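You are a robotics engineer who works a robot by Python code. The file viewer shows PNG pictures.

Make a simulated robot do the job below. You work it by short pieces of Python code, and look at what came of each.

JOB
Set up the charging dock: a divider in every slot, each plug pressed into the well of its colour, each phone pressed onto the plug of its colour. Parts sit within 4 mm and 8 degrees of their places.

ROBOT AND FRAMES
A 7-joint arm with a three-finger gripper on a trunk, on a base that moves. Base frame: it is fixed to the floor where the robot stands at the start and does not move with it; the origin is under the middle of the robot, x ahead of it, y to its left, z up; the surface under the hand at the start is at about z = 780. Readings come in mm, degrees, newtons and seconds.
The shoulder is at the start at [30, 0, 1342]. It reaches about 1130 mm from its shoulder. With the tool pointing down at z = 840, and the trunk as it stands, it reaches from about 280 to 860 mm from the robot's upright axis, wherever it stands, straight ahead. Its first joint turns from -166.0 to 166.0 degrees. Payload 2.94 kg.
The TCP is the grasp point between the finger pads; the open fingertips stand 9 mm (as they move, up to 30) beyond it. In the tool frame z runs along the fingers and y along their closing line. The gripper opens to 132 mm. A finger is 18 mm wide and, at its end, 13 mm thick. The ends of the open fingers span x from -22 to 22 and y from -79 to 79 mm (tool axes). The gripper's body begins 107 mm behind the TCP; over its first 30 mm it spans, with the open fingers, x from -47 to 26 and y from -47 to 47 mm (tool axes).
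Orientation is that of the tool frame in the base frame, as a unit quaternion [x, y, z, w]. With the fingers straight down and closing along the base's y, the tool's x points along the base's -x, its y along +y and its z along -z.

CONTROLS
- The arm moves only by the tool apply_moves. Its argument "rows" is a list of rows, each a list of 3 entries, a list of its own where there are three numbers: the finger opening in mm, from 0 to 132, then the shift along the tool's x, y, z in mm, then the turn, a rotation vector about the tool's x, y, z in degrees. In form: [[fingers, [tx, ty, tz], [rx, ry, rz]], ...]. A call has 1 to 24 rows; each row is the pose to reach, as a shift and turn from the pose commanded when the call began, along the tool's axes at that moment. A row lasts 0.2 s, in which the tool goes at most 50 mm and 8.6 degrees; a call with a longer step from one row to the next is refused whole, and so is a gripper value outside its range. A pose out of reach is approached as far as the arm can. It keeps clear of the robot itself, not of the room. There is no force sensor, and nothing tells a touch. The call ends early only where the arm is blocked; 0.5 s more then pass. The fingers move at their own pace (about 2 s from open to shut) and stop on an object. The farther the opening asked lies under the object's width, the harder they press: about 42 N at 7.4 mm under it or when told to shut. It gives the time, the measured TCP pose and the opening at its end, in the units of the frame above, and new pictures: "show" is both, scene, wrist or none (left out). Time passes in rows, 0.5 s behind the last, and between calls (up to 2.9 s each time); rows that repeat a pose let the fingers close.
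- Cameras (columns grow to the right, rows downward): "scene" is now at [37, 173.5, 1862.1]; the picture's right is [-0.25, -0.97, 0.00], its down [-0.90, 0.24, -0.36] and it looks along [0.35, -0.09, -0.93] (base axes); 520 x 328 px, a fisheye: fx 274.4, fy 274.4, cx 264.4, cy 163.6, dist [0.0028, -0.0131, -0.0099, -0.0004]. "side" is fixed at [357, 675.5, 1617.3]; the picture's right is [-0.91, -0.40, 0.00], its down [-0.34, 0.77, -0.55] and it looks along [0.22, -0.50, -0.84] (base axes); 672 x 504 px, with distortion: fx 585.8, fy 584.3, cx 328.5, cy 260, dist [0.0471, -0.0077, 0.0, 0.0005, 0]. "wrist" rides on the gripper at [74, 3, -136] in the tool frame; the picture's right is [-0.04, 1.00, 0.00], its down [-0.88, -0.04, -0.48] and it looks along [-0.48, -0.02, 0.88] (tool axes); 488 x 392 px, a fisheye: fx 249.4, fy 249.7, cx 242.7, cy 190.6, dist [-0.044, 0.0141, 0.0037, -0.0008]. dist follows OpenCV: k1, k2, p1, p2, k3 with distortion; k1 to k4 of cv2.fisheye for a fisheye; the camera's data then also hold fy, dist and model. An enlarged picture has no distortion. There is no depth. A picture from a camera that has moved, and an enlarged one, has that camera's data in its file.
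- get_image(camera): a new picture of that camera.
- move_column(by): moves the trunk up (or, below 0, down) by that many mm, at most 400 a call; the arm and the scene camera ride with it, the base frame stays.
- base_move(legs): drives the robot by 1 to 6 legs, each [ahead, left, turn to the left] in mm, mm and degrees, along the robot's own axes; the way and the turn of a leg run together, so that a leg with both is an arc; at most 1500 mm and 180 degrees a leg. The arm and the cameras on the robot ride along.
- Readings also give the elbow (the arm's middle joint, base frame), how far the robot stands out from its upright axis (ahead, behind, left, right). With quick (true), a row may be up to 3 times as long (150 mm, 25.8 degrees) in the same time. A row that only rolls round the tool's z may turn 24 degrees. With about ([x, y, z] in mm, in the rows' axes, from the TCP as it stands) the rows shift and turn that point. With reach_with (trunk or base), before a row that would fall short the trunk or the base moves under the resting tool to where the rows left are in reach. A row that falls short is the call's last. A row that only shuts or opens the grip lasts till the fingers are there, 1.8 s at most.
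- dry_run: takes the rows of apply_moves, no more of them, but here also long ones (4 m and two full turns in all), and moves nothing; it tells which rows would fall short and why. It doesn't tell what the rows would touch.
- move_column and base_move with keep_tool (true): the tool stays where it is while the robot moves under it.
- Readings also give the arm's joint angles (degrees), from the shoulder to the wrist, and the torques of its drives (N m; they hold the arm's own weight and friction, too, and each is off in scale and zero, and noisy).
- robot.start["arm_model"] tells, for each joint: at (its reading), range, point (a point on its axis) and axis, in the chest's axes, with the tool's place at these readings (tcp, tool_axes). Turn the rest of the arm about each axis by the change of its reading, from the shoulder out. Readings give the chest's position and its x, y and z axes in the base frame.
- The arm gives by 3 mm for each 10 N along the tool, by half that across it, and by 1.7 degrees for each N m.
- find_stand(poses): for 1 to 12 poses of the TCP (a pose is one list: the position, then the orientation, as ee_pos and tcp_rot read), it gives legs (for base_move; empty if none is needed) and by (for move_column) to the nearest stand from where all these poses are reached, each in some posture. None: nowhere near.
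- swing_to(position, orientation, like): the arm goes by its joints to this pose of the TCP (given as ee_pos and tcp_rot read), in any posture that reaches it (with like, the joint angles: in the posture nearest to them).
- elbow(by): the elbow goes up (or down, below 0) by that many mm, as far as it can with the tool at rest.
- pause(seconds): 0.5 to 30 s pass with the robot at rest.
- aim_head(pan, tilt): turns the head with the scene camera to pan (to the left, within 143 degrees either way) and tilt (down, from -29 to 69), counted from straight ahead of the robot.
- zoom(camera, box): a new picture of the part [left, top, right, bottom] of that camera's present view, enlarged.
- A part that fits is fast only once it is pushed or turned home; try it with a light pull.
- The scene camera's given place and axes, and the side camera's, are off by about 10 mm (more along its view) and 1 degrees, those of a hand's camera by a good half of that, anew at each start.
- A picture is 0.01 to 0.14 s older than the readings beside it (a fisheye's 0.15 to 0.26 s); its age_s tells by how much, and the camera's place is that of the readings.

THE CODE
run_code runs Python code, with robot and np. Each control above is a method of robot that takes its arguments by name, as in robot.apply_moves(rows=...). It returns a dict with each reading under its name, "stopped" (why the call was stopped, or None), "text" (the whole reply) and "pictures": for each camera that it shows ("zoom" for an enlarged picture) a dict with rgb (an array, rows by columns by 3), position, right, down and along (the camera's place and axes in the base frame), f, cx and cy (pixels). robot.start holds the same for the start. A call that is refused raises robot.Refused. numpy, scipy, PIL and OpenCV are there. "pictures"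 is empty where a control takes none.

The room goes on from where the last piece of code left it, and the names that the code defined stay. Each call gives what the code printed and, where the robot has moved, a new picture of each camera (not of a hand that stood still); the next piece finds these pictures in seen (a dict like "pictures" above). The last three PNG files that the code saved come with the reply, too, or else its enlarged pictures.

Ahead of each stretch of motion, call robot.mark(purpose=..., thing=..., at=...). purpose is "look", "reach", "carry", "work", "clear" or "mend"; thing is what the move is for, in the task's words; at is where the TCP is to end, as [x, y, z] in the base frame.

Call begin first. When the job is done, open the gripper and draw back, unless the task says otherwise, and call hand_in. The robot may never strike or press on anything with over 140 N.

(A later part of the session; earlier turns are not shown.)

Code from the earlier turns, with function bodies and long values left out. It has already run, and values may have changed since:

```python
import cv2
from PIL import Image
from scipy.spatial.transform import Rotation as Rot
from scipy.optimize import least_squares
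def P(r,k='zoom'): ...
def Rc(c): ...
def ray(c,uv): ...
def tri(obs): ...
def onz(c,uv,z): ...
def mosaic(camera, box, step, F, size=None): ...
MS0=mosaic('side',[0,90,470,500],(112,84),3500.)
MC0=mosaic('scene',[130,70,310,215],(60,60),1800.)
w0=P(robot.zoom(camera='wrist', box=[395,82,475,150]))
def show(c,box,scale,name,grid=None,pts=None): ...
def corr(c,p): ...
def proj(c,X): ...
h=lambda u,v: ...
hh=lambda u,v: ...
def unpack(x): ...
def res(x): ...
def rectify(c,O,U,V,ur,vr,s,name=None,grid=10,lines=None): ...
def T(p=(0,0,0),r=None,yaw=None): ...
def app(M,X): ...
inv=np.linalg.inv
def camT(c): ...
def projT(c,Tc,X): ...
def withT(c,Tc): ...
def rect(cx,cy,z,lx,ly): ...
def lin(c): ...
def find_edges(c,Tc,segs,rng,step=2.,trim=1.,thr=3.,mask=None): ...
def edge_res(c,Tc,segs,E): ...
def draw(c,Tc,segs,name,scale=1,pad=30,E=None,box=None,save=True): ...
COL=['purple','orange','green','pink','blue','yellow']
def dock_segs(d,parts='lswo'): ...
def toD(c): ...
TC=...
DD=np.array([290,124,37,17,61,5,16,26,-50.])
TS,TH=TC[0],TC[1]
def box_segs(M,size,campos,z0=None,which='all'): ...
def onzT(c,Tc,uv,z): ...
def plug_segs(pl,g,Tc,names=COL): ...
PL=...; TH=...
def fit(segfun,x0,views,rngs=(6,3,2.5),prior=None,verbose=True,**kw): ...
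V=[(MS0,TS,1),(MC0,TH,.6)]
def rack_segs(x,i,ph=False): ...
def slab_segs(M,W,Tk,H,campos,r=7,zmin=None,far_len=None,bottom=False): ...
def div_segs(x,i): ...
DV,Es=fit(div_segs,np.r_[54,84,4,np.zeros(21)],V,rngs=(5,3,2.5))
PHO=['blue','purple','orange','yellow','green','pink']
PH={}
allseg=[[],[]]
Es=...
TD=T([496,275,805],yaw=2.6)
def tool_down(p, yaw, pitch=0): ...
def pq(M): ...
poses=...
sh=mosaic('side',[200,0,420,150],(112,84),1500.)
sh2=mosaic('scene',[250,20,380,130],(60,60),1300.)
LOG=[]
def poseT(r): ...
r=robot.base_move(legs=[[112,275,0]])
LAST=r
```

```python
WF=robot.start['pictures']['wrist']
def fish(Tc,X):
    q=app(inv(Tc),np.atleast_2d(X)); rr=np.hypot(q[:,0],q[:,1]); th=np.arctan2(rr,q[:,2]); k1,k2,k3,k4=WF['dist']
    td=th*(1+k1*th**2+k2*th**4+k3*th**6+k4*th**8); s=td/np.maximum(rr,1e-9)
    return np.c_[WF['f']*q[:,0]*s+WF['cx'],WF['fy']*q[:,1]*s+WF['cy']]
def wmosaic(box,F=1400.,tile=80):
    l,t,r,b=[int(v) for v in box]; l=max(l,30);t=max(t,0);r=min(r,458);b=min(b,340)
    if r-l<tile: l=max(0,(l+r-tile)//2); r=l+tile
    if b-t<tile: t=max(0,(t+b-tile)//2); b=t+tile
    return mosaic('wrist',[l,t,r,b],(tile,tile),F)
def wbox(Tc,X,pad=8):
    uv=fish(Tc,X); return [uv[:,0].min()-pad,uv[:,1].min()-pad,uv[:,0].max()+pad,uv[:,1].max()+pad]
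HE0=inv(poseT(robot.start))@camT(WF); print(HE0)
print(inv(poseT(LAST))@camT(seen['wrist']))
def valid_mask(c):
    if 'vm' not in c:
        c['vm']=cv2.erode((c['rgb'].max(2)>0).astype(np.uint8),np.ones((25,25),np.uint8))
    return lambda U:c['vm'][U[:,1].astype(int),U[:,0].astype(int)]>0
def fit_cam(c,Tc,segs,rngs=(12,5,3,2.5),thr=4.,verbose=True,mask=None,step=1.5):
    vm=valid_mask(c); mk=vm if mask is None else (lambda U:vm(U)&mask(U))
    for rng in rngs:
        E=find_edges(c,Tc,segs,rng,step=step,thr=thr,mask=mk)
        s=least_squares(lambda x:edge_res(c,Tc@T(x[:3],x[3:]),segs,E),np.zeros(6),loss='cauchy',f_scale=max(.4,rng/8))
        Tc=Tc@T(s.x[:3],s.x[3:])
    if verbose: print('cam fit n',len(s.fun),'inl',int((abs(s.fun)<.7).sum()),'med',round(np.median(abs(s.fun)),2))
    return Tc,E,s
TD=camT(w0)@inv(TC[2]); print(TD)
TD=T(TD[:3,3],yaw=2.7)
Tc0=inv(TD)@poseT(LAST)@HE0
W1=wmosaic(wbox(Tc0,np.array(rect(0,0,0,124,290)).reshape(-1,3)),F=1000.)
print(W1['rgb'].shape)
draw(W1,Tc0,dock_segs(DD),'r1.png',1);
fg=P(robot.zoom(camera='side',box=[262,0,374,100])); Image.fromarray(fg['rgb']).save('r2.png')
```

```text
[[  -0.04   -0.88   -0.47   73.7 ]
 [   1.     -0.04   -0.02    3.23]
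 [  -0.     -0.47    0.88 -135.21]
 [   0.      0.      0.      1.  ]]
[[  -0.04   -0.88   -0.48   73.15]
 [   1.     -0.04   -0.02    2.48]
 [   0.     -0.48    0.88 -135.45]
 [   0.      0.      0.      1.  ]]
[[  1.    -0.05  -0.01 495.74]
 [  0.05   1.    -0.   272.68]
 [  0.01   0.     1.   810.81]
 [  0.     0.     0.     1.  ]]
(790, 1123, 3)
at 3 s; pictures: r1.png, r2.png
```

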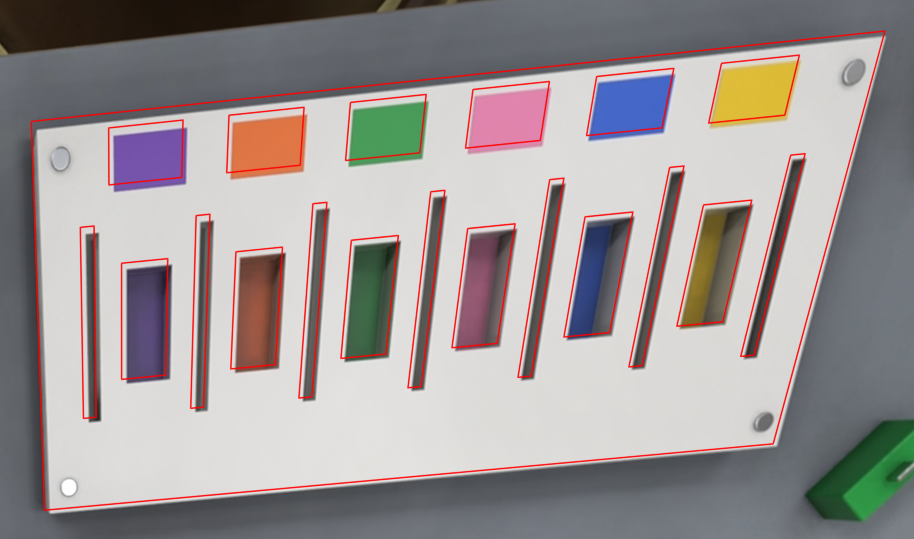

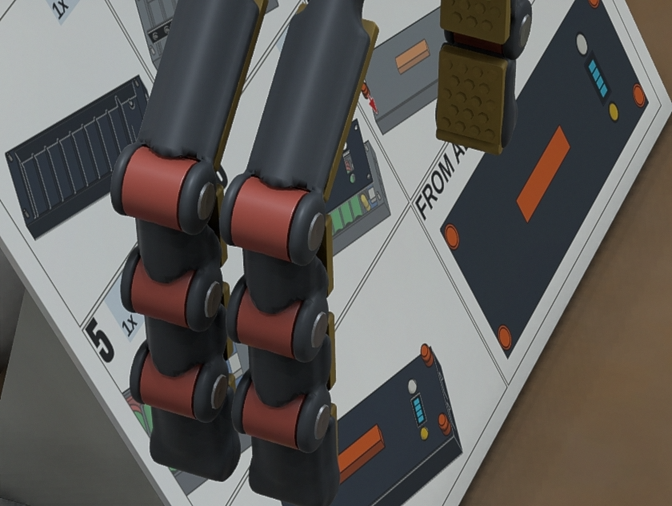

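```python
Tc1,E,s=fit_cam(W1,Tc0,dock_segs(DD),rngs=(10,5,3,2.5))
print(camT(W1)@inv(Tc1)); print(camT(W1)[:3,3], camT(seen['wrist'])[:3,3])
def pr(M,n=''): print(n,M[:3,3].round(2),Rot.from_matrix(M[:3,:3]).as_rotvec(degrees=True).round(2))
pr(camT(W1)@inv(Tc1),'dock via wrist1'); pr(camT(w0)@inv(TC[2]),'dock via wrist0'); pr(camT(MS0)@inv(TS),'dock via side'); pr(camT(MC0)@inv(TH),'dock via head0')
WFa=wmosaic([90,140,420,300],F=1000.); Image.fromarray(WFa['rgb']).save('r1.png'); print(WFa['rgb'].shape)
MC1=mosaic('scene',[230,55,380,205],(55,55),1700.); Image.fromarray(MC1['rgb']).save('r2.png')
MS1=mosaic('side',[262,0,374,120],(112,84),3500.); Image.fromarray(MS1['rgb']).save('r3.png')
```

```text
cam fit n 1896 inl 1895 med 0.17
[[  1.    -0.05  -0.01 498.38]
 [  0.05   1.    -0.01 273.28]
 [  0.01   0.     1.   808.11]
 [  0.     0.     0.     1.  ]]
[ 540.    90.7 1262.4] [ 540.    90.7 1262.4]
dock via wrist1 [498.38 273.28 808.11] [ 0.29 -0.42  2.82]
dock via wrist0 [495.74 272.68 810.81] [ 0.26 -0.39  2.77]
dock via side [502.63 285.38 809.4 ] [ 0.01 -0.33  2.81]
dock via head0 [486.64 278.72 789.72] [1.21 0.52 1.44]
(944, 1764, 3)
at 3 s; pictures: r1.png, r2.png, r3.png
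```

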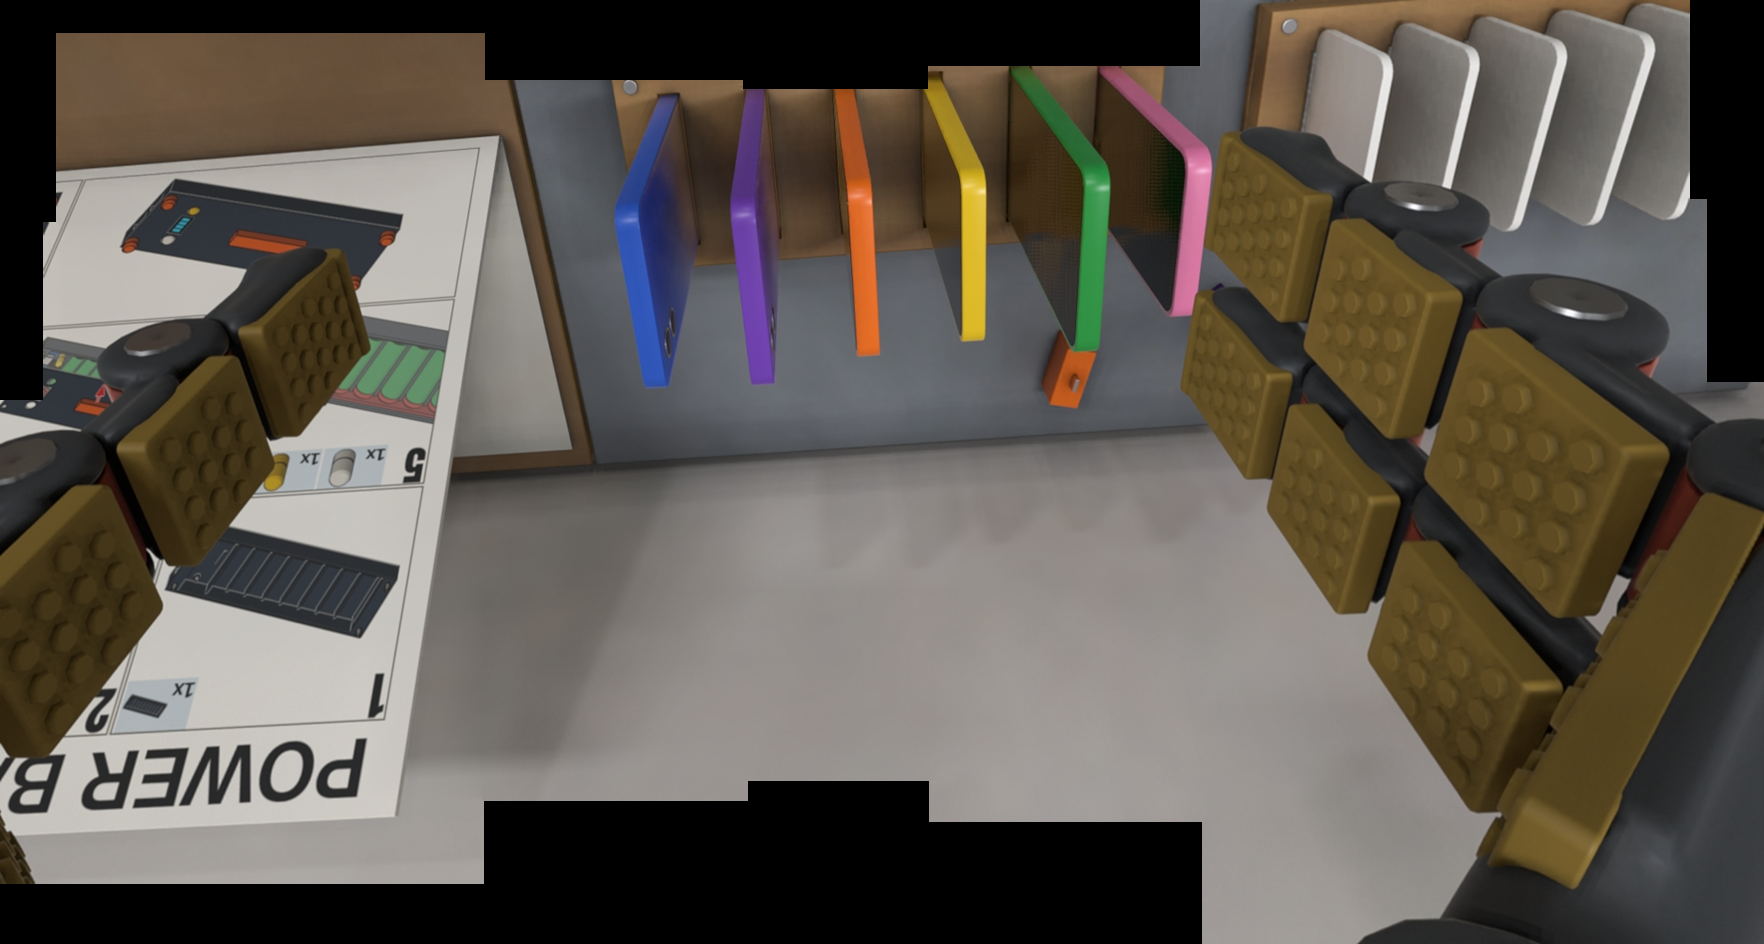

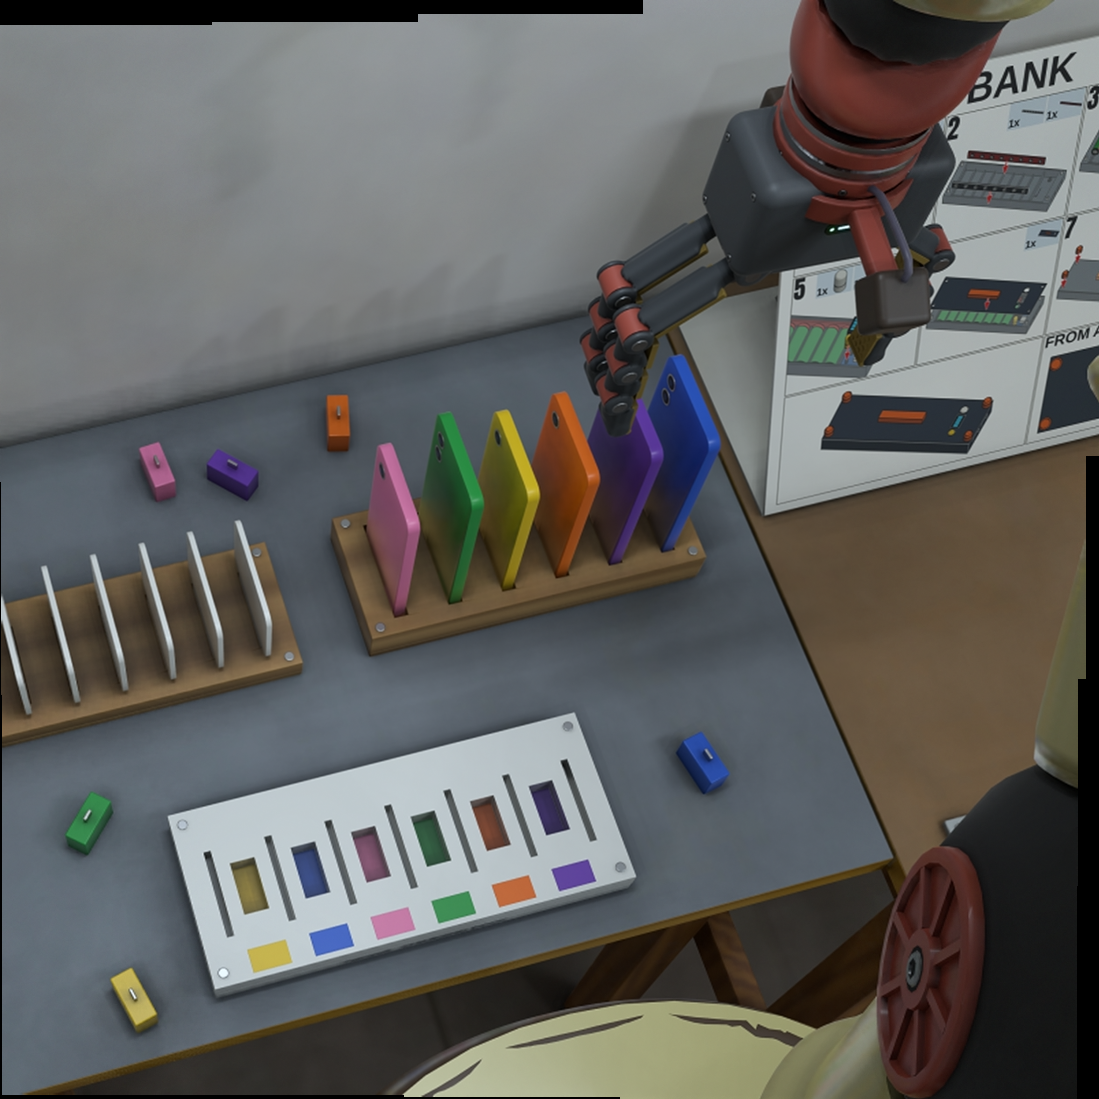

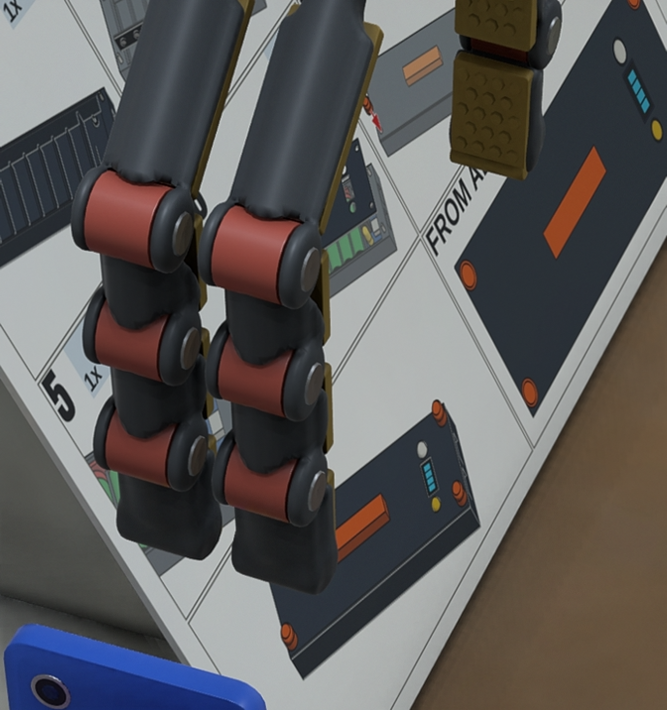

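```python
from scipy.spatial.transform import Slerp
def reading(c): return camT(c)@inv(HEn)
HEn=inv(poseT(robot.start))@camT(WF); HEn[:3,3]=[73.6,3.0,-135.5]
CMD=poseT(LAST); FING=132.
# level the dock: put the tilt seen through the wrist camera into the camera mount
TD=T([0,0,0],yaw=2.8)
Rw=(inv(CMD)@TD@Tc1)[:3,:3]; HE=np.eye(4); HE[:3,:3]=Rw; HE[:3,3]=HEn[:3,3]
TD[:3,3]=(CMD@HE@inv(Tc1))[:3,3]; pr(TD,'TD'); pr(inv(HEn)@HE,'mount err'); pr(poseT(robot.start)@HE@inv(TC[2]),'TD from start')
def plan(wps,start=None,acc=16.,wmax=8.0):
    """wps: list of dict(M pose in base frame, r blend radius, v mm/row, f fingers); returns list of (f,M)"""
    start=CMD if start is None else start
    Ms=[start]+[w['M'] for w in wps]; Pp=np.array([M[:3,3] for M in Ms]); n=len(wps)
    sl=Slerp(np.arange(n+1),Rot.from_matrix([M[:3,:3] for M in Ms]))
    Ls=np.maximum(np.linalg.norm(np.diff(Pp,axis=0),axis=1),1e-6)
    lin_=lambda u:np.array([np.interp(u,np.arange(n+1),Pp[:,k]) for k in range(3)]).T
    u=np.linspace(0,n,n*400+1); X=lin_(u)
    for i in range(1,n):
        r=wps[i-1].get('r',0)
        if r<=0: continue
        a=min(r/Ls[i-1],.5 if i>1 else .95); b=min(r/Ls[i],.5 if i<n-1 else .95)
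        m=(u>=i-a)&(u<=i+b); t=np.where(u[m]<i,.5*(u[m]-i+a)/a,.5+.5*(u[m]-i)/b)[:,None]
        A,B,C=lin_(np.array([i-a]))[0],Pp[i],lin_(np.array([i+b]))[0]
        X[m]=(1-t)**2*A+2*t*(1-t)*B+t**2*C
    R=sl(u); dl=np.linalg.norm(np.diff(X,axis=0),axis=1); da=np.degrees((R[:-1].inv()*R[1:]).magnitude())
    seg=np.minimum((u[:-1]+1e-9).astype(int),n-1); vm=np.array([w.get('v',46.) for w in wps])[seg]
    ds=np.maximum(np.maximum(dl,da*46./wmax),1e-7); v=np.r_[0,np.minimum(vm[:-1],vm[1:]),0]
    for i in range(1,len(v)): v[i]=min(v[i],np.sqrt(v[i-1]**2+2*acc*ds[i-1]))
    for i in range(len(v)-2,-1,-1): v[i]=min(v[i],np.sqrt(v[i+1]**2+2*acc*ds[i]))
    tt=np.r_[0,np.cumsum(2*ds/np.maximum(v[:-1]+v[1:],1e-9))]; N=max(1,int(np.ceil(tt[-1]-.05)))
    out=[]; fs=[]; f=FING
    for w in wps: f=w.get('f',f); fs.append(f)
    for t in np.linspace(0,tt[-1],N+1)[1:]:
        ui=float(np.interp(t,tt,u)); M=np.eye(4); M[:3,3]=[np.interp(ui,u,X[:,k]) for k in range(3)]; M[:3,:3]=sl(min(ui,n)).as_matrix()
        out.append((fs[min(int(ui-1e-6),n-1)],M))
    return out
def torows(seq,start=None):
    S=inv(CMD if start is None else start); rows=[]
    for f,M in seq:
        D=S@M; rows.append([float(f),[round(float(v),3) for v in D[:3,3]],[round(float(v),4) for v in Rot.from_matrix(D[:3,:3]).as_rotvec(degrees=True)]])
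    return rows
def run(seq,quiet=False):
    global CMD,FING,LAST
    while seq:
        part,seq=seq[:24],seq[24:]
        r=robot.apply_moves(rows=torows(part)); LAST=r; CMD=part[-1][1].copy(); FING=part[-1][0]
        D=inv(CMD)@poseT(r); LOG.append((CMD.copy(),{k:v for k,v in r.items() if k!='pictures'}))
        if not quiet: print('t',r['time'],'rows',len(part),'stopped',r['stopped'],'w',r['width'],'read-cmd',D[:3,3].round(1),Rot.from_matrix(D[:3,:3]).as_rotvec(degrees=True).round(2),'tq',r['joint torques'])
        if r['stopped']: print(r['text']); raise RuntimeError('stopped')
    return r
def mark(purpose,thing,M): robot.mark(purpose=purpose,thing=thing,at=[round(float(v),1) for v in M[:3,3]])
def D_(p,yaw=0,pitch=0): return TD@tool_down(p,yaw,pitch)
for nm,M in [('blue',D_([*PL['blue'][:2],20],PL['blue'][2])),('orange',D_([*PL['orange'][:2],20],PL['orange'][2],6)),('pink',D_([*PL['pink'][:2],20],PL['pink'][2],6)),('yellow',D_([*PL['yellow'][:2],20],PL['yellow'][2])),('div',D_([200,252,60])),('high',D_([0,0,240])),('well',D_([0,0,28])),('far high',D_([330,0,220]))]:
    print(nm,robot.dry_run(rows=torows([(132,M)]))['text'])
seq=plan([dict(M=D_([*PL['blue'][:2],58],PL['blue'][2]),f=30)]); print(len(seq)); print(np.array([r[1]+r[2] for r in torows(seq)]))
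```

```text
TD [494.75 271.46 807.53] [0.  0.  2.8]
mount err [0. 0. 0.] [ 0.29 -0.4  -0.18]
TD from start [493.68 269.09 807.34] [-0.15 -0.08  2.75]
blue every row is in reach
orange every row is in reach
pink every row is in reach
yellow every row is in reach
div every row is in reach
high every row is in reach
well every row is in reach
far high every row is in reach
9
[[  2.84  -1.08   7.43   0.    -0.    -0.41]
 [ 11.35  -4.32  29.73   0.    -0.01  -1.64]
 [ 25.49  -9.7   66.75   0.    -0.03  -3.68]
 [ 41.77 -15.9  109.41   0.01  -0.05  -6.03]
 [ 58.06 -22.1  152.06   0.01  -0.07  -8.39]
 [ 74.35 -28.29 194.72   0.01  -0.08 -10.74]
 [ 88.48 -33.67 231.75   0.01  -0.1  -12.78]
 [ 97.   -36.91 254.04   0.01  -0.11 -14.01]
 [ 99.83 -37.99 261.47   0.01  -0.11 -14.42]]
at 3 s; pictures: scene, wrist, side
```

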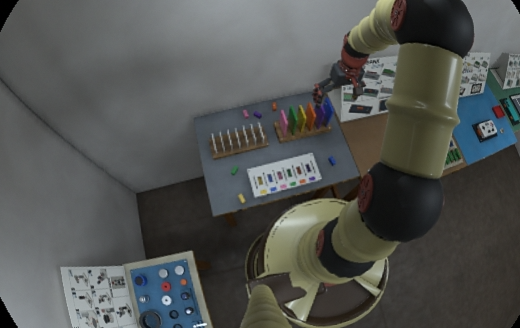

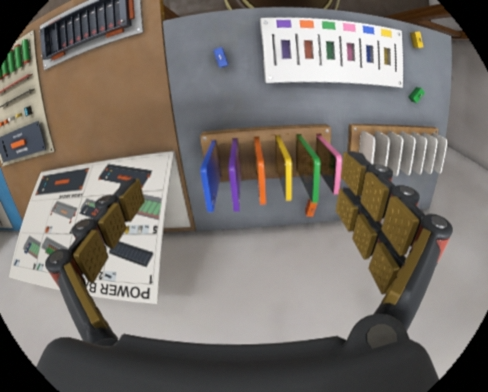

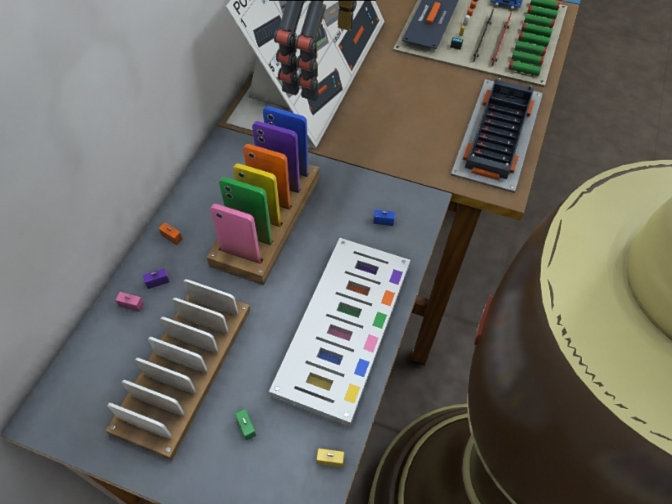

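```python
M=D_([*PL['blue'][:2],58],PL['blue'][2])
mark('reach','blue plug',D_([*PL['blue'][:2],22],PL['blue'][2]))
r=run(plan([dict(M=M,f=28)])); print(r['text'])
```

```text
t 5.4 rows 9 stopped None w 28.0 read-cmd [ 2.6 -0.3 -3.3] [-0.03  0.23 -0.05] tq [0.42, -27.49, -21.33, -3.25, -0.01, 0.07, 0.25]
time: 5.4
ee_pos: [510.4, 49.0, 868.8]
tcp_rot: [-0.13, 0.992, 0.0, -0.002]
width: 28.0
joint angles: [32.6, 30.4, 46.9, 95.6, -0.3, 6.9, -46.8]
joint torques: [0.42, -27.49, -21.33, -3.25, -0.01, 0.07, 0.25]
elbow: [428.2, 101.0, 1543.2]
joints allow a turn about the tool's z of: [220.0, -120.0]
trunk travel left (down, up): [-406.0, 134.0]
robot x, y, heading: [112.5, 277.4, 0.3]
stands out: [459.0, 272.0, 271.0, 294.0]
chest position: [117.1, 279.2, 1340.6]
chest axes: [[1.0, 0.0068, -0.004], [-0.0068, 1.0, 0.0013], [0.004, -0.0012, 1.0]]
head pan, tilt: [-14.6, 68.8]
at 5 s; pictures: scene, wrist, side
```

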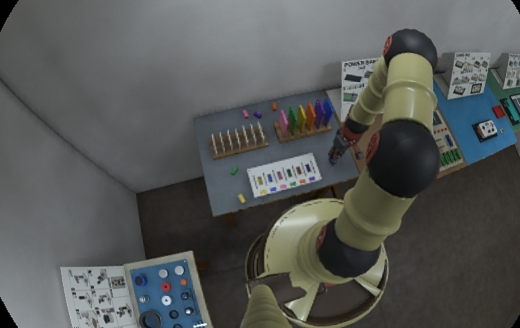

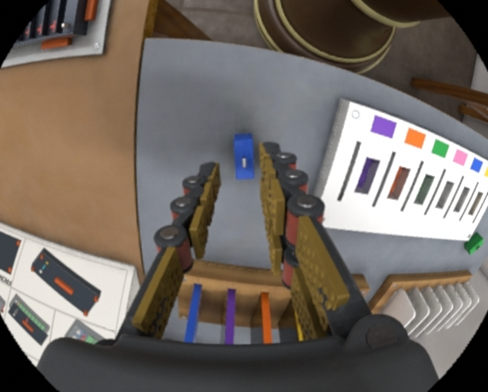

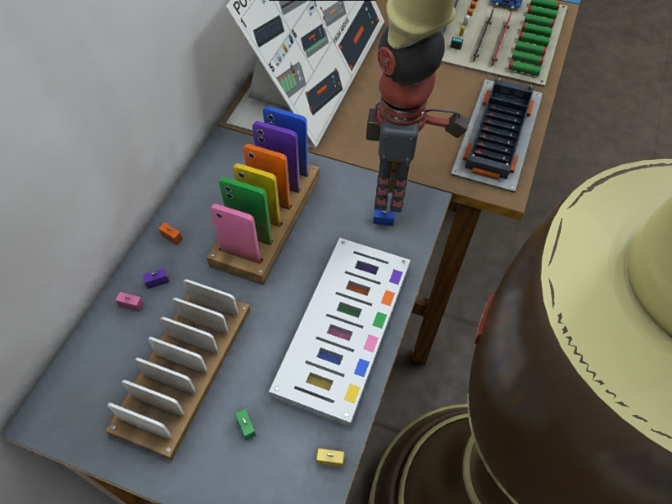

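```python
Tc0=inv(TD)@poseT(LAST)@HE
W2=wmosaic([175,80,458,260],F=1300.); print(W2['rgb'].shape)
def notfing(c,Tc=None):
    return None
segs=dock_segs(DD)
Tc2,E,s=fit_cam(W2,Tc0,segs,rngs=(25,12,5,3,2.5))
pr(TD@Tc2@inv(HE),'tool by camera'); pr(CMD,'cmd'); pr(poseT(LAST),'read'); pr(reading(W2),'read cam')
pr(inv(CMD)@TD@Tc2@inv(HE),'cam-cmd')
draw(W2,Tc2,segs+plug_segs(PL,[-2,22,36,16],Tc2,['blue']),'r1.png',.7,box=[0,0,W2['rgb'].shape[1],W2['rgb'].shape[0]]);
MS2=mosaic('side',[350,0,480,235],(112,84),3500.); Image.fromarray(MS2['rgb']).save('r2.png')
Wt=wmosaic([180,120,320,260],F=1500.); Image.fromarray(Wt['rgb']).save('r3.png'); print(Wt['cx'],Wt['cy'],MS2['cx'],MS2['cy'])
```

```text
(1704, 2192, 3)
Traceback (most recent call last):
  File "code21", line 7, in <module>
    Tc2,E,s=fit_cam(W2,Tc0,segs,rngs=(25,12,5,3,2.5))
            ~~~~~~~^^^^^^^^^^^^^^^^^^^^^^^^^^^^^^^^^^
  File "code17", line 23, in fit_cam
    E=find_edges(c,Tc,segs,rng,step=step,thr=thr,mask=mk)
  File "code11", line 37, in find_edges
    if mask is not None: ok&=mask(U)
                             ~~~~^^^
  File "code17", line 19, in <lambda>
    return lambda U:c['vm'][U[:,1].astype(int),U[:,0].astype(int)]>0
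                    ~~~~~~~^^^^^^^^^^^^^^^^^^^^^^^^^^^^^^^^^^^^^^^
IndexError: index 2230 is out of bounds for axis 1 with size 2192
at 5 s; pictures: 134_zoom.png, 135_zoom.png, 136_zoom.png
```

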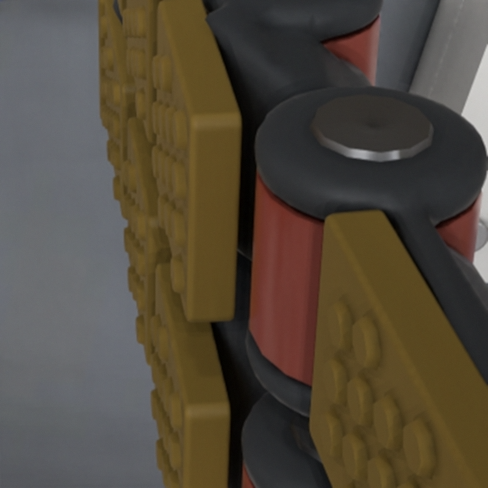

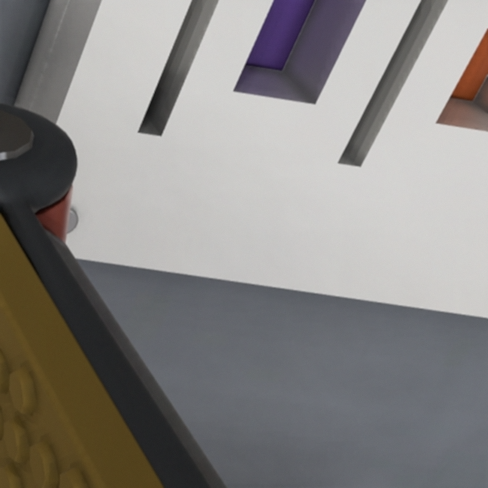

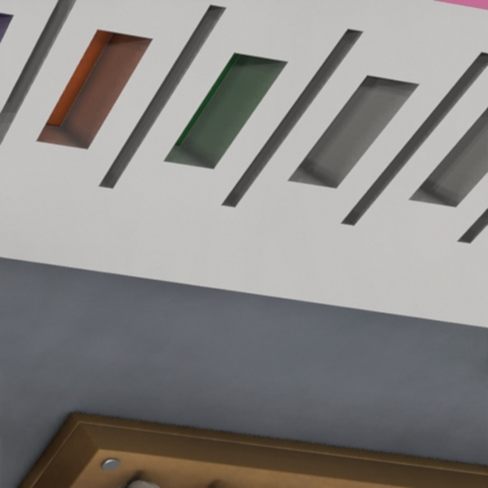

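```python
def valid_mask(c):
    if 'vm' not in c:
        c['vm']=cv2.erode((c['rgb'].max(2)>0).astype(np.uint8),np.ones((25,25),np.uint8))
    H,W=c['vm'].shape
    return lambda U:c['vm'][np.clip(U[:,1].astype(int),0,H-1),np.clip(U[:,0].astype(int),0,W-1)]>0
Tc2,E,s=fit_cam(W2,Tc0,segs,rngs=(25,12,5,3,2.5))
pr(TD@Tc2@inv(HE),'tool by camera'); pr(CMD,'cmd'); pr(poseT(LAST),'read'); pr(reading(W2),'read cam')
pr(inv(CMD)@TD@Tc2@inv(HE),'cam-cmd')
draw(W2,Tc2,segs+plug_segs(PL,[-2,22,36,16],Tc2,['blue']),'r1.png',.7,box=[0,0,W2['rgb'].shape[1],W2['rgb'].shape[0]]);
MS2=mosaic('side',[350,0,480,235],(112,84),3500.); Image.fromarray(MS2['rgb']).save('r2.png')
Wt=wmosaic([180,120,320,260],F=1500.); Image.fromarray(Wt['rgb']).save('r3.png'); print(Wt['cx'],Wt['cy'],MS2['cx'],MS2['cy'])
```

```text
cam fit n 1332 inl 1152 med 0.28
tool by camera [510.79  49.64 867.22] [  23.29 -178.2     0.08]
cmd [512.85  50.01 865.53] [-23.31 178.48   0.  ]
read [510.4  49.  868.8] [  23.36 -178.25   -0.  ]
read cam [509.43  48.43 869.67] [  23.2  -178.48    0.19]
cam-cmd [ 2.08  0.17 -1.69] [ 0.01  0.29 -0.01]
398.67109634551497 455.38732394366195 -127.09276018099548 1543.1278280542986
at 5 s; pictures: r1.png, r2.png, r3.png
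```

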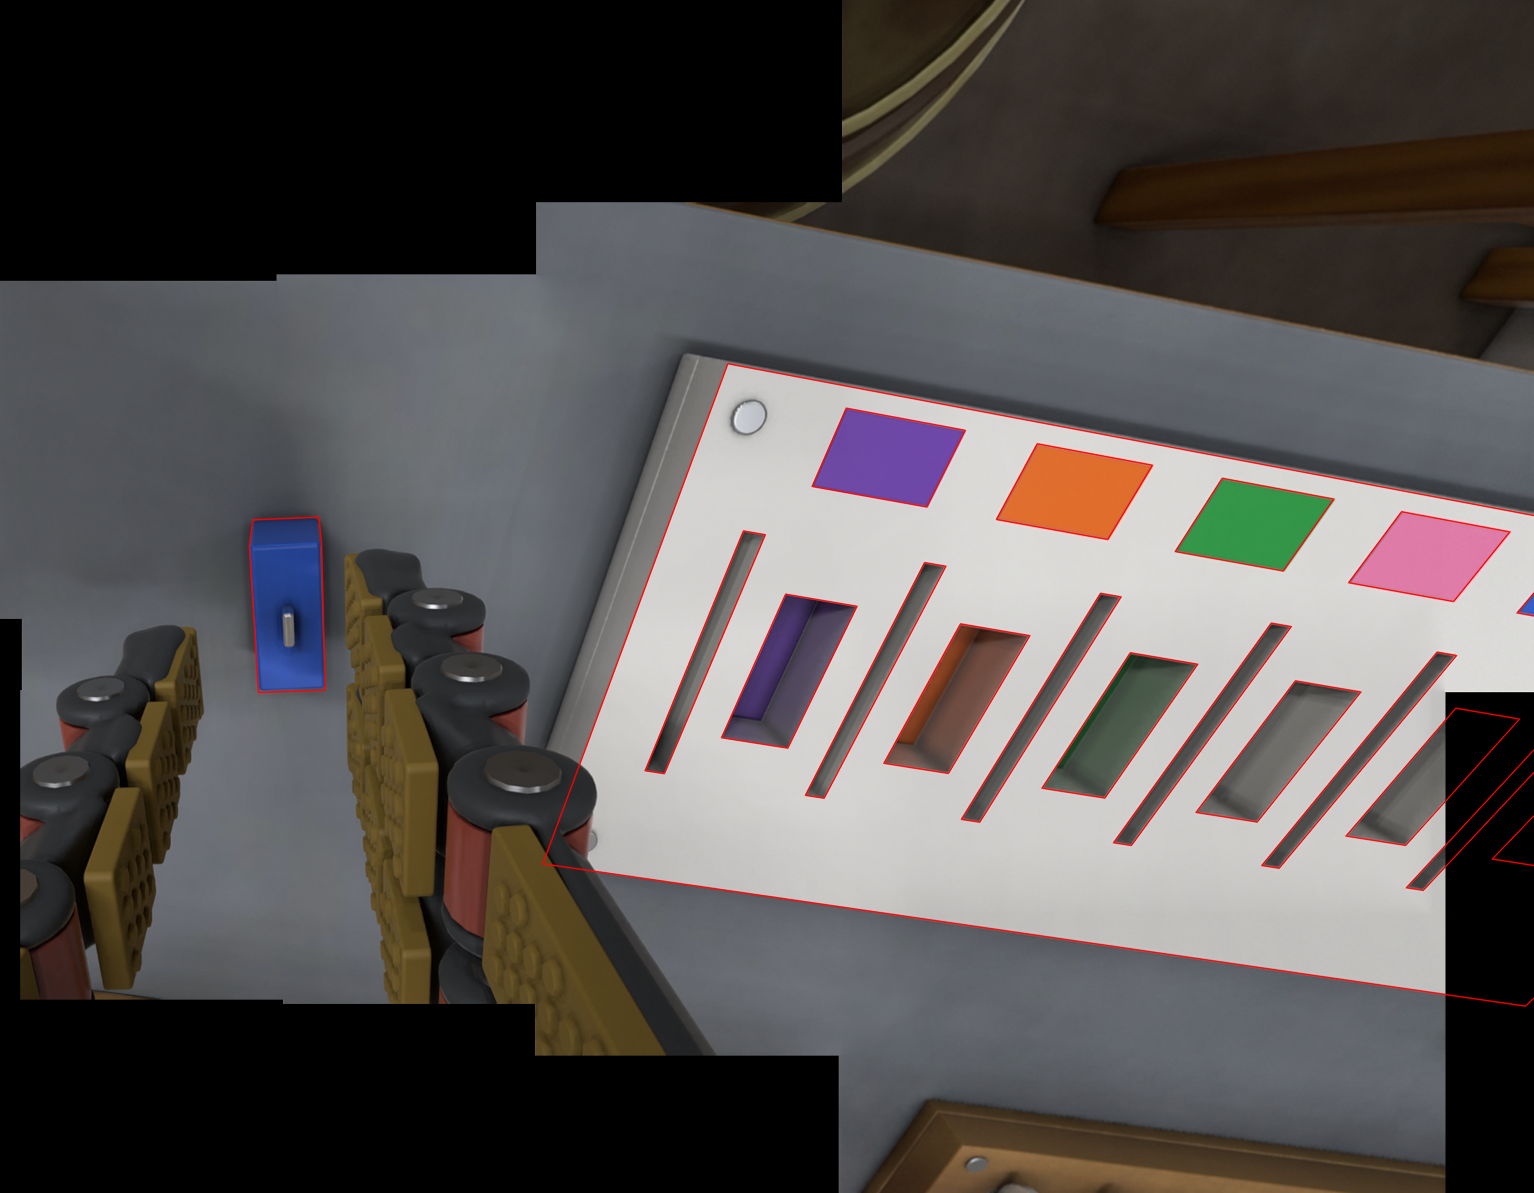

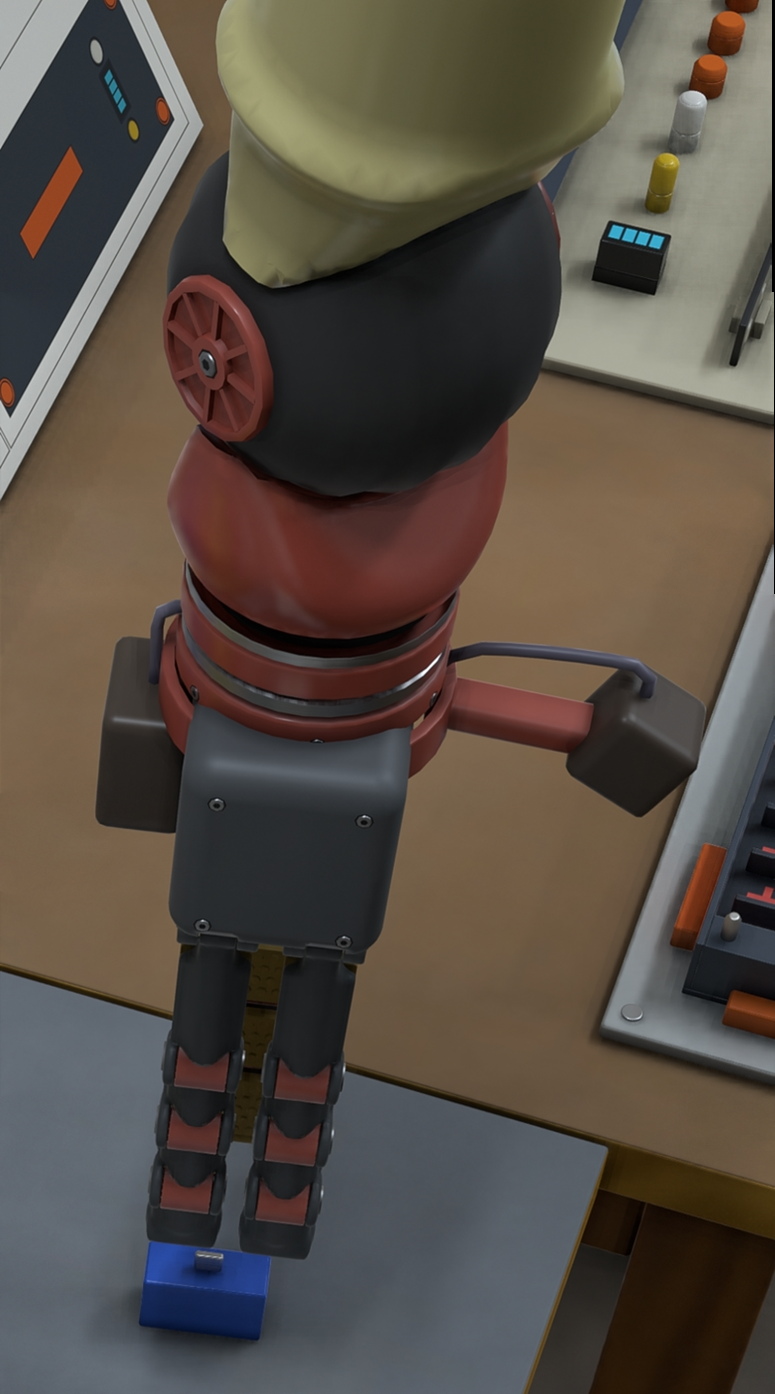

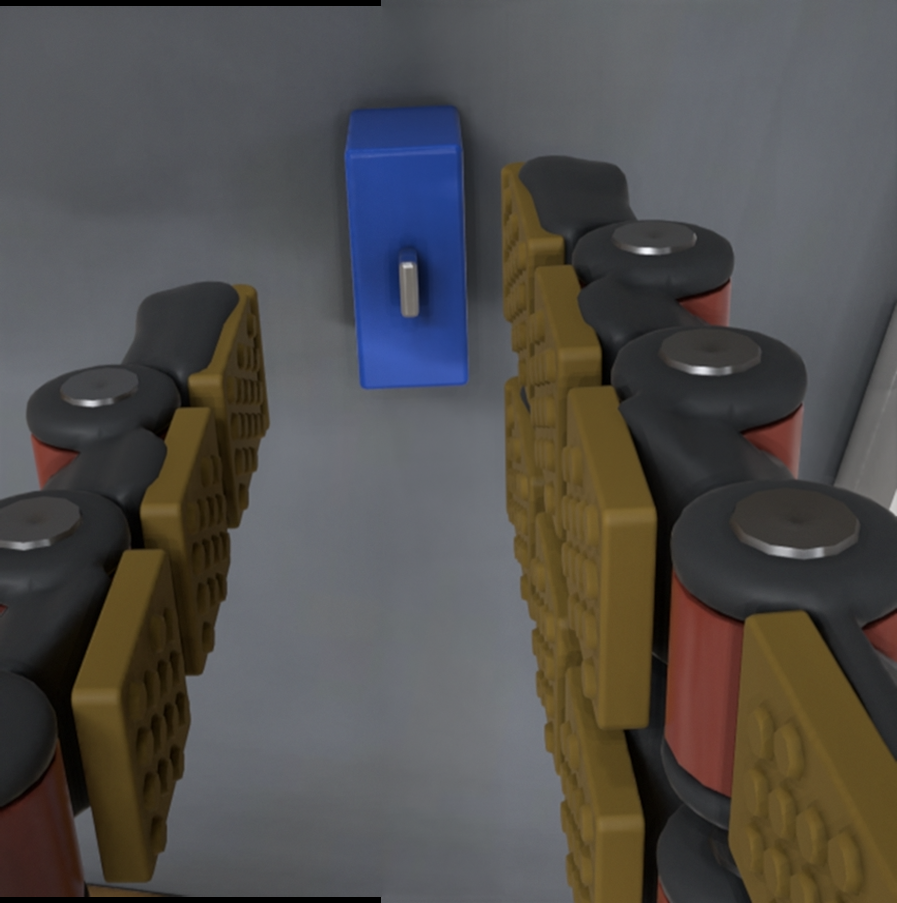

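```python
def toTool(Tc,X): return app(HE@inv(Tc),X)
for a,b in [((451,162),(369,350)),((526,180),(341,254)),((455,53),(296,434)),((530,69),(246,336)),((183,239),(1578,298)),((311,270),(1578,298)),((314,379),(1421,196)),((318,490),(1421,196))]:
    p,e=tri([(withT(MS1,TS),a),(withT(WFa,Tc1),b)]); print('open',toTool(Tc1,p),e)
for a,b in [((323,1200),(654,237)),((330,1136),(710,350)),((341,1081),(795,522))]:
    p,e=tri([(withT(MS2,TS),a),(withT(Wt,Tc2),b)]); print('28',toTool(Tc2,p),e)
cT=withT(Wt,HE)
def onpl(c,uv,ax,val):
    o,d=ray(c,uv); return o+d*(val-o[ax])/d[ax]
print('pair tip',onpl(cT,(503,166),0,22),'thumb',onpl(cT,(255,288),0,9),onpl(cT,(268,425),0,-9),'far',onpl(cT,(505,380),0,-4))
Tt=Tc2@inv(HE)
rectify(withT(MS2,TS),app(Tt,[0,27,0]),Tt[:3,0],Tt[:3,2],(-40,40),(-70,60),7,'r1.png',grid=5);
rectify(withT(MS2,TS),app(Tt,[0,0,0]),Tt[:3,0],Tt[:3,2],(-100,130),(-400,60),2.4,'r2.png',grid=20);
rectify(withT(WFa,HE),np.array([0,66,0.]),np.array([1.,0,0]),np.array([0,0,1.]),(-40,40),(-70,30),8,'r3.png',grid=5);
a=np.hstack([rectify(withT(WFa,HE),np.array([0,y,0.]),np.array([1.,0,0]),np.array([0,0,1.]),(-35,35),(-70,30),8,None,grid=5) for y in (66,-66)]); Image.fromarray(a).save('r3.png')
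```

```text
open [ -8.04 -70.27   5.69] [0.0, 0.0]
open [ 10.21 -69.93   4.75] [0.3, 0.3]
open [ -6.97 -70.5  -20.98] [1.0, 1.0]
open [  9.77 -72.4  -21.02] [0.4, 0.4]
open [ 12.27  73.21 -63.59] [18.0, 18.0]
open [ 25.8   66.76 -64.78] [6.8, 6.8]
open [ 25.87  66.83 -41.03] [6.2, 6.2]
open [ 25.02  75.69 -24.62] [0.4, 0.4]
28 [26.05 23.58 -4.56] [0.3, 0.3]
28 [ 25.69  23.75 -30.96] [0.5, 0.5]
28 [ 25.46  25.01 -55.2 ] [0.2, 0.2]
pair tip [22.   11.58 31.08] thumb [  9.   -17.81  29.4 ] [ -9.   -17.79  29.26] far [-4.   11.41 29.09]
at 5 s; pictures: r1.png, r2.png, r3.png
```

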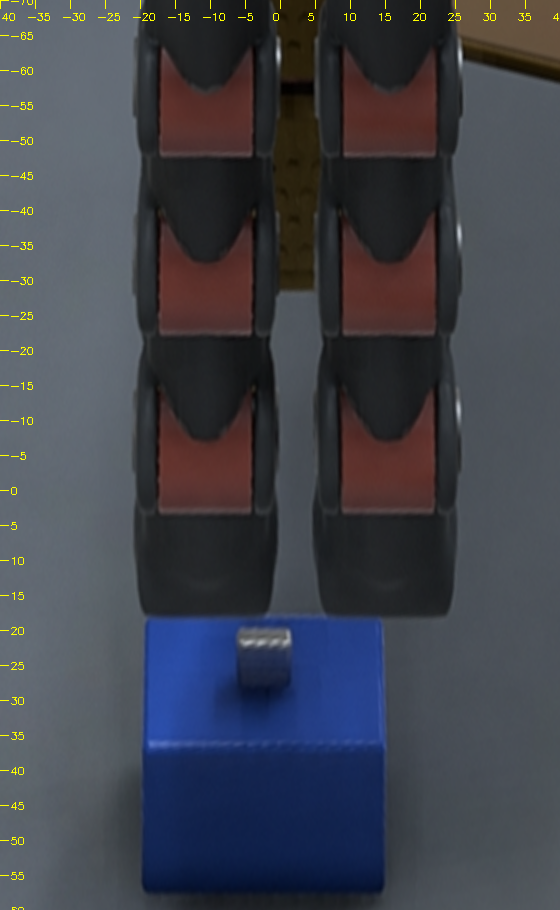

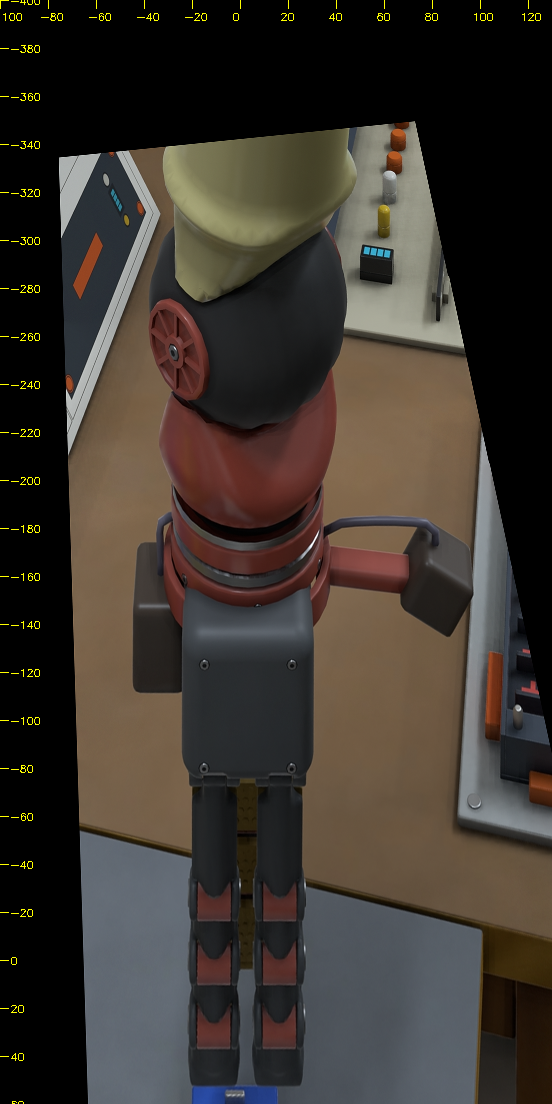

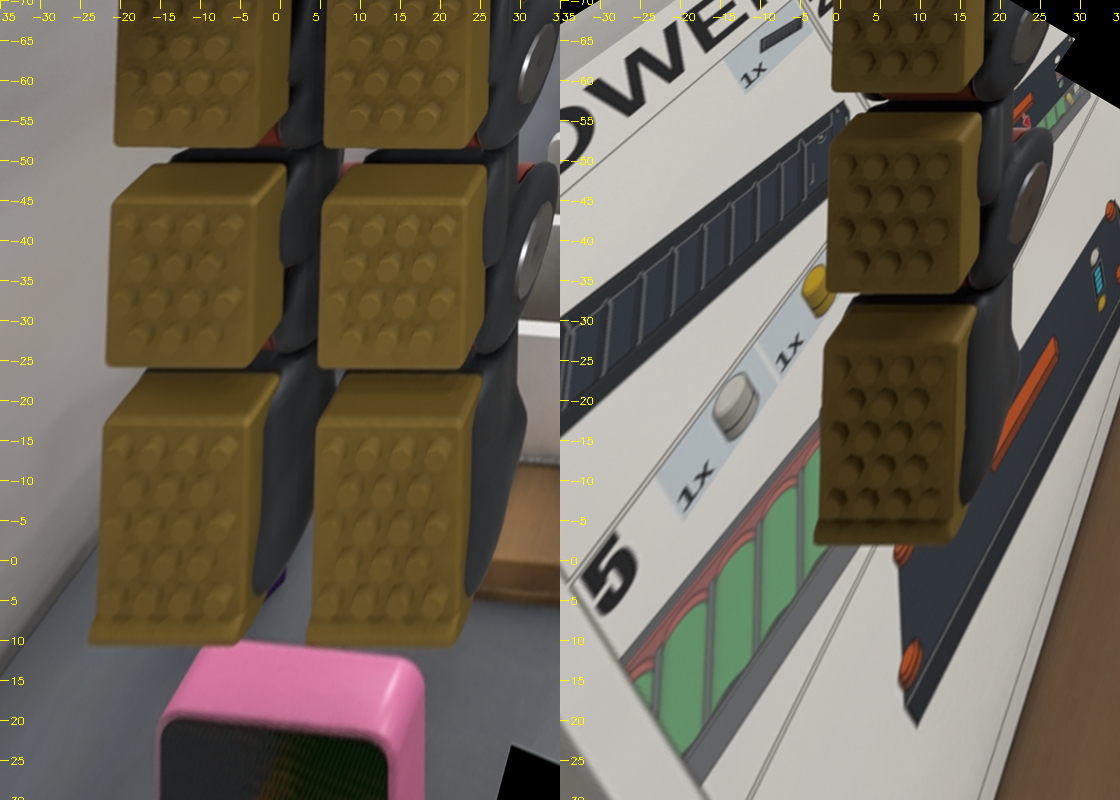

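```python
HE[:3,3]=[71.1,6.1,-131.3]
TD=T(yaw=2.8); TD[:3,3]=(CMD@HE@inv(Tc2))[:3,3]; pr(TD,'TD (cmd)')
def tipz(w): return 30-(51-np.sqrt(51**2-(37.5-(w/2+12.8))**2))
print([round(tipz(w),1) for w in (132,28,20,16,8.5,4,0)])
def rbox_sil(M,size,r,campos,skip=()):
    """silhouette edges of a rounded box whose top centre is at M's origin"""
    lx,ly,lz=size; c=app(inv(M),campos); hx,hy,hz=lx/2-r,ly/2-r,lz/2-r; ctr=np.array([0,0,-lz/2]); hv=np.array([hx,hy,hz]); out=[]; nm=[]
    for ax in range(3):
        i,j=[k for k in range(3) if k!=ax]
        for si in (1,-1):
            for sj in (1,-1):
                p=ctr.copy(); p[i]+=si*hv[i]; p[j]+=sj*hv[j]
                d=np.array([c[i]-p[i],c[j]-p[j]]); L=np.linalg.norm(d); d/=L; sn=r/L
                for sg in (1,-1):
                    n=sg*np.sqrt(1-sn**2)*np.array([-d[1],d[0]])+sn*d
                    if n[0]*si>=0 and n[1]*sj>=0:
                        a=p.copy(); a[i]+=r*n[0]; a[j]+=r*n[1]; b=a.copy(); a[ax]-=hv[ax]; b[ax]+=hv[ax]
                        out.append((a,b)); nm.append('+-'[si<0]+'xyz'[i]+'+-'[sj<0]+'xyz'[j])
    return [(a,b) for (a,b),n in zip(out,nm) if n not in skip]
def tr(M,segs): return [app(M,np.array(s)) for s in segs]
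# edge radius from the side picture
loc={n:None for n in COL}
def sfun(x,i):
    s=[]
    for j,n in enumerate(COL):
        M0=T([*PL[n][:2],-2],yaw=PL[n][2]); s+=tr(T([x[1+3*j],x[2+3*j],-2],yaw=x[3+3*j]),rbox_sil(M0,(36,16,22),x[0],V[i][1][:3,3]))
    return s
x,Es=fit(sfun,np.r_[.8,np.concatenate([PL[n] for n in COL])],V,rngs=(4,3),trim=1.5,step=1.5)
PL={n:x[1+3*j:4+3*j] for j,n in enumerate(COL)}; RP=x[0]
M0=T([*PL['blue'][:2],-2],yaw=PL['blue'][2])
xx,Es=fit(lambda x,i:tr(M0@T(x[:3],yaw=x[3]),rbox_sil(M0,(36,16,22),RP,Tc2[:3,3])),np.zeros(4),[(Wt,Tc2,1)],rngs=(6,3),trim=.5,step=.7)
# tongue
def tongue(M,campos,d): return [(a+[0,0,d[2]],b+[0,0,d[2]]) for a,b in rbox_sil(M@T([0,0,d[2]]),(d[0],d[1],d[2]+4),.5,campos) if max(a[2],b[2])>-1.5 and abs(a[2]-b[2])<.1]
def sfun(x,i):
    s=[]
    for n in COL:
        M=T([*PL[n][:2],-2],yaw=PL[n][2]); s+=tr(M,tongue(M,V[i][1][:3,3],x))
    return s
Mb=M0@T(xx[:3],yaw=xx[3])
a=draw(Wt,Tc2,tr(Mb,rbox_sil(Mb,(36,16,22),RP,Tc2[:3,3]))+tr(Mb,rect(0,0,6.5,8.2,2.4)),'r1.png',3,E=Es[0])
c0=projT(MS0,TS,[*PL['blue'][:2],-10])[0]
a=draw(MS0,TS,tr(M0,rbox_sil(M0,(36,16,22),RP,TS[:3,3]))+tr(M0,rect(0,0,6.5,8.2,2.4)),'r2.png',6)
```

```text
TD (cmd) [498.76 275.56 801.9 ] [0.  0.  2.8]
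[np.float64(8.9), np.float64(28.9), np.float64(27.8), np.float64(27.2), np.float64(25.7), np.float64(24.7), np.float64(23.6)]
[   1.13  314.94   31.52   42.62  338.13  -56.03  -14.22   75.37  196.73  -44.73  331.98   84.46    5.61    7.16 -221.94   12.21  -51.97  196.9    13.76] n [449, 421] med 0.25
[ 0.07 -0.24 -0.21 -0.14] n [186] med 0.29
at 5 s; pictures: r1.png, r2.png
```

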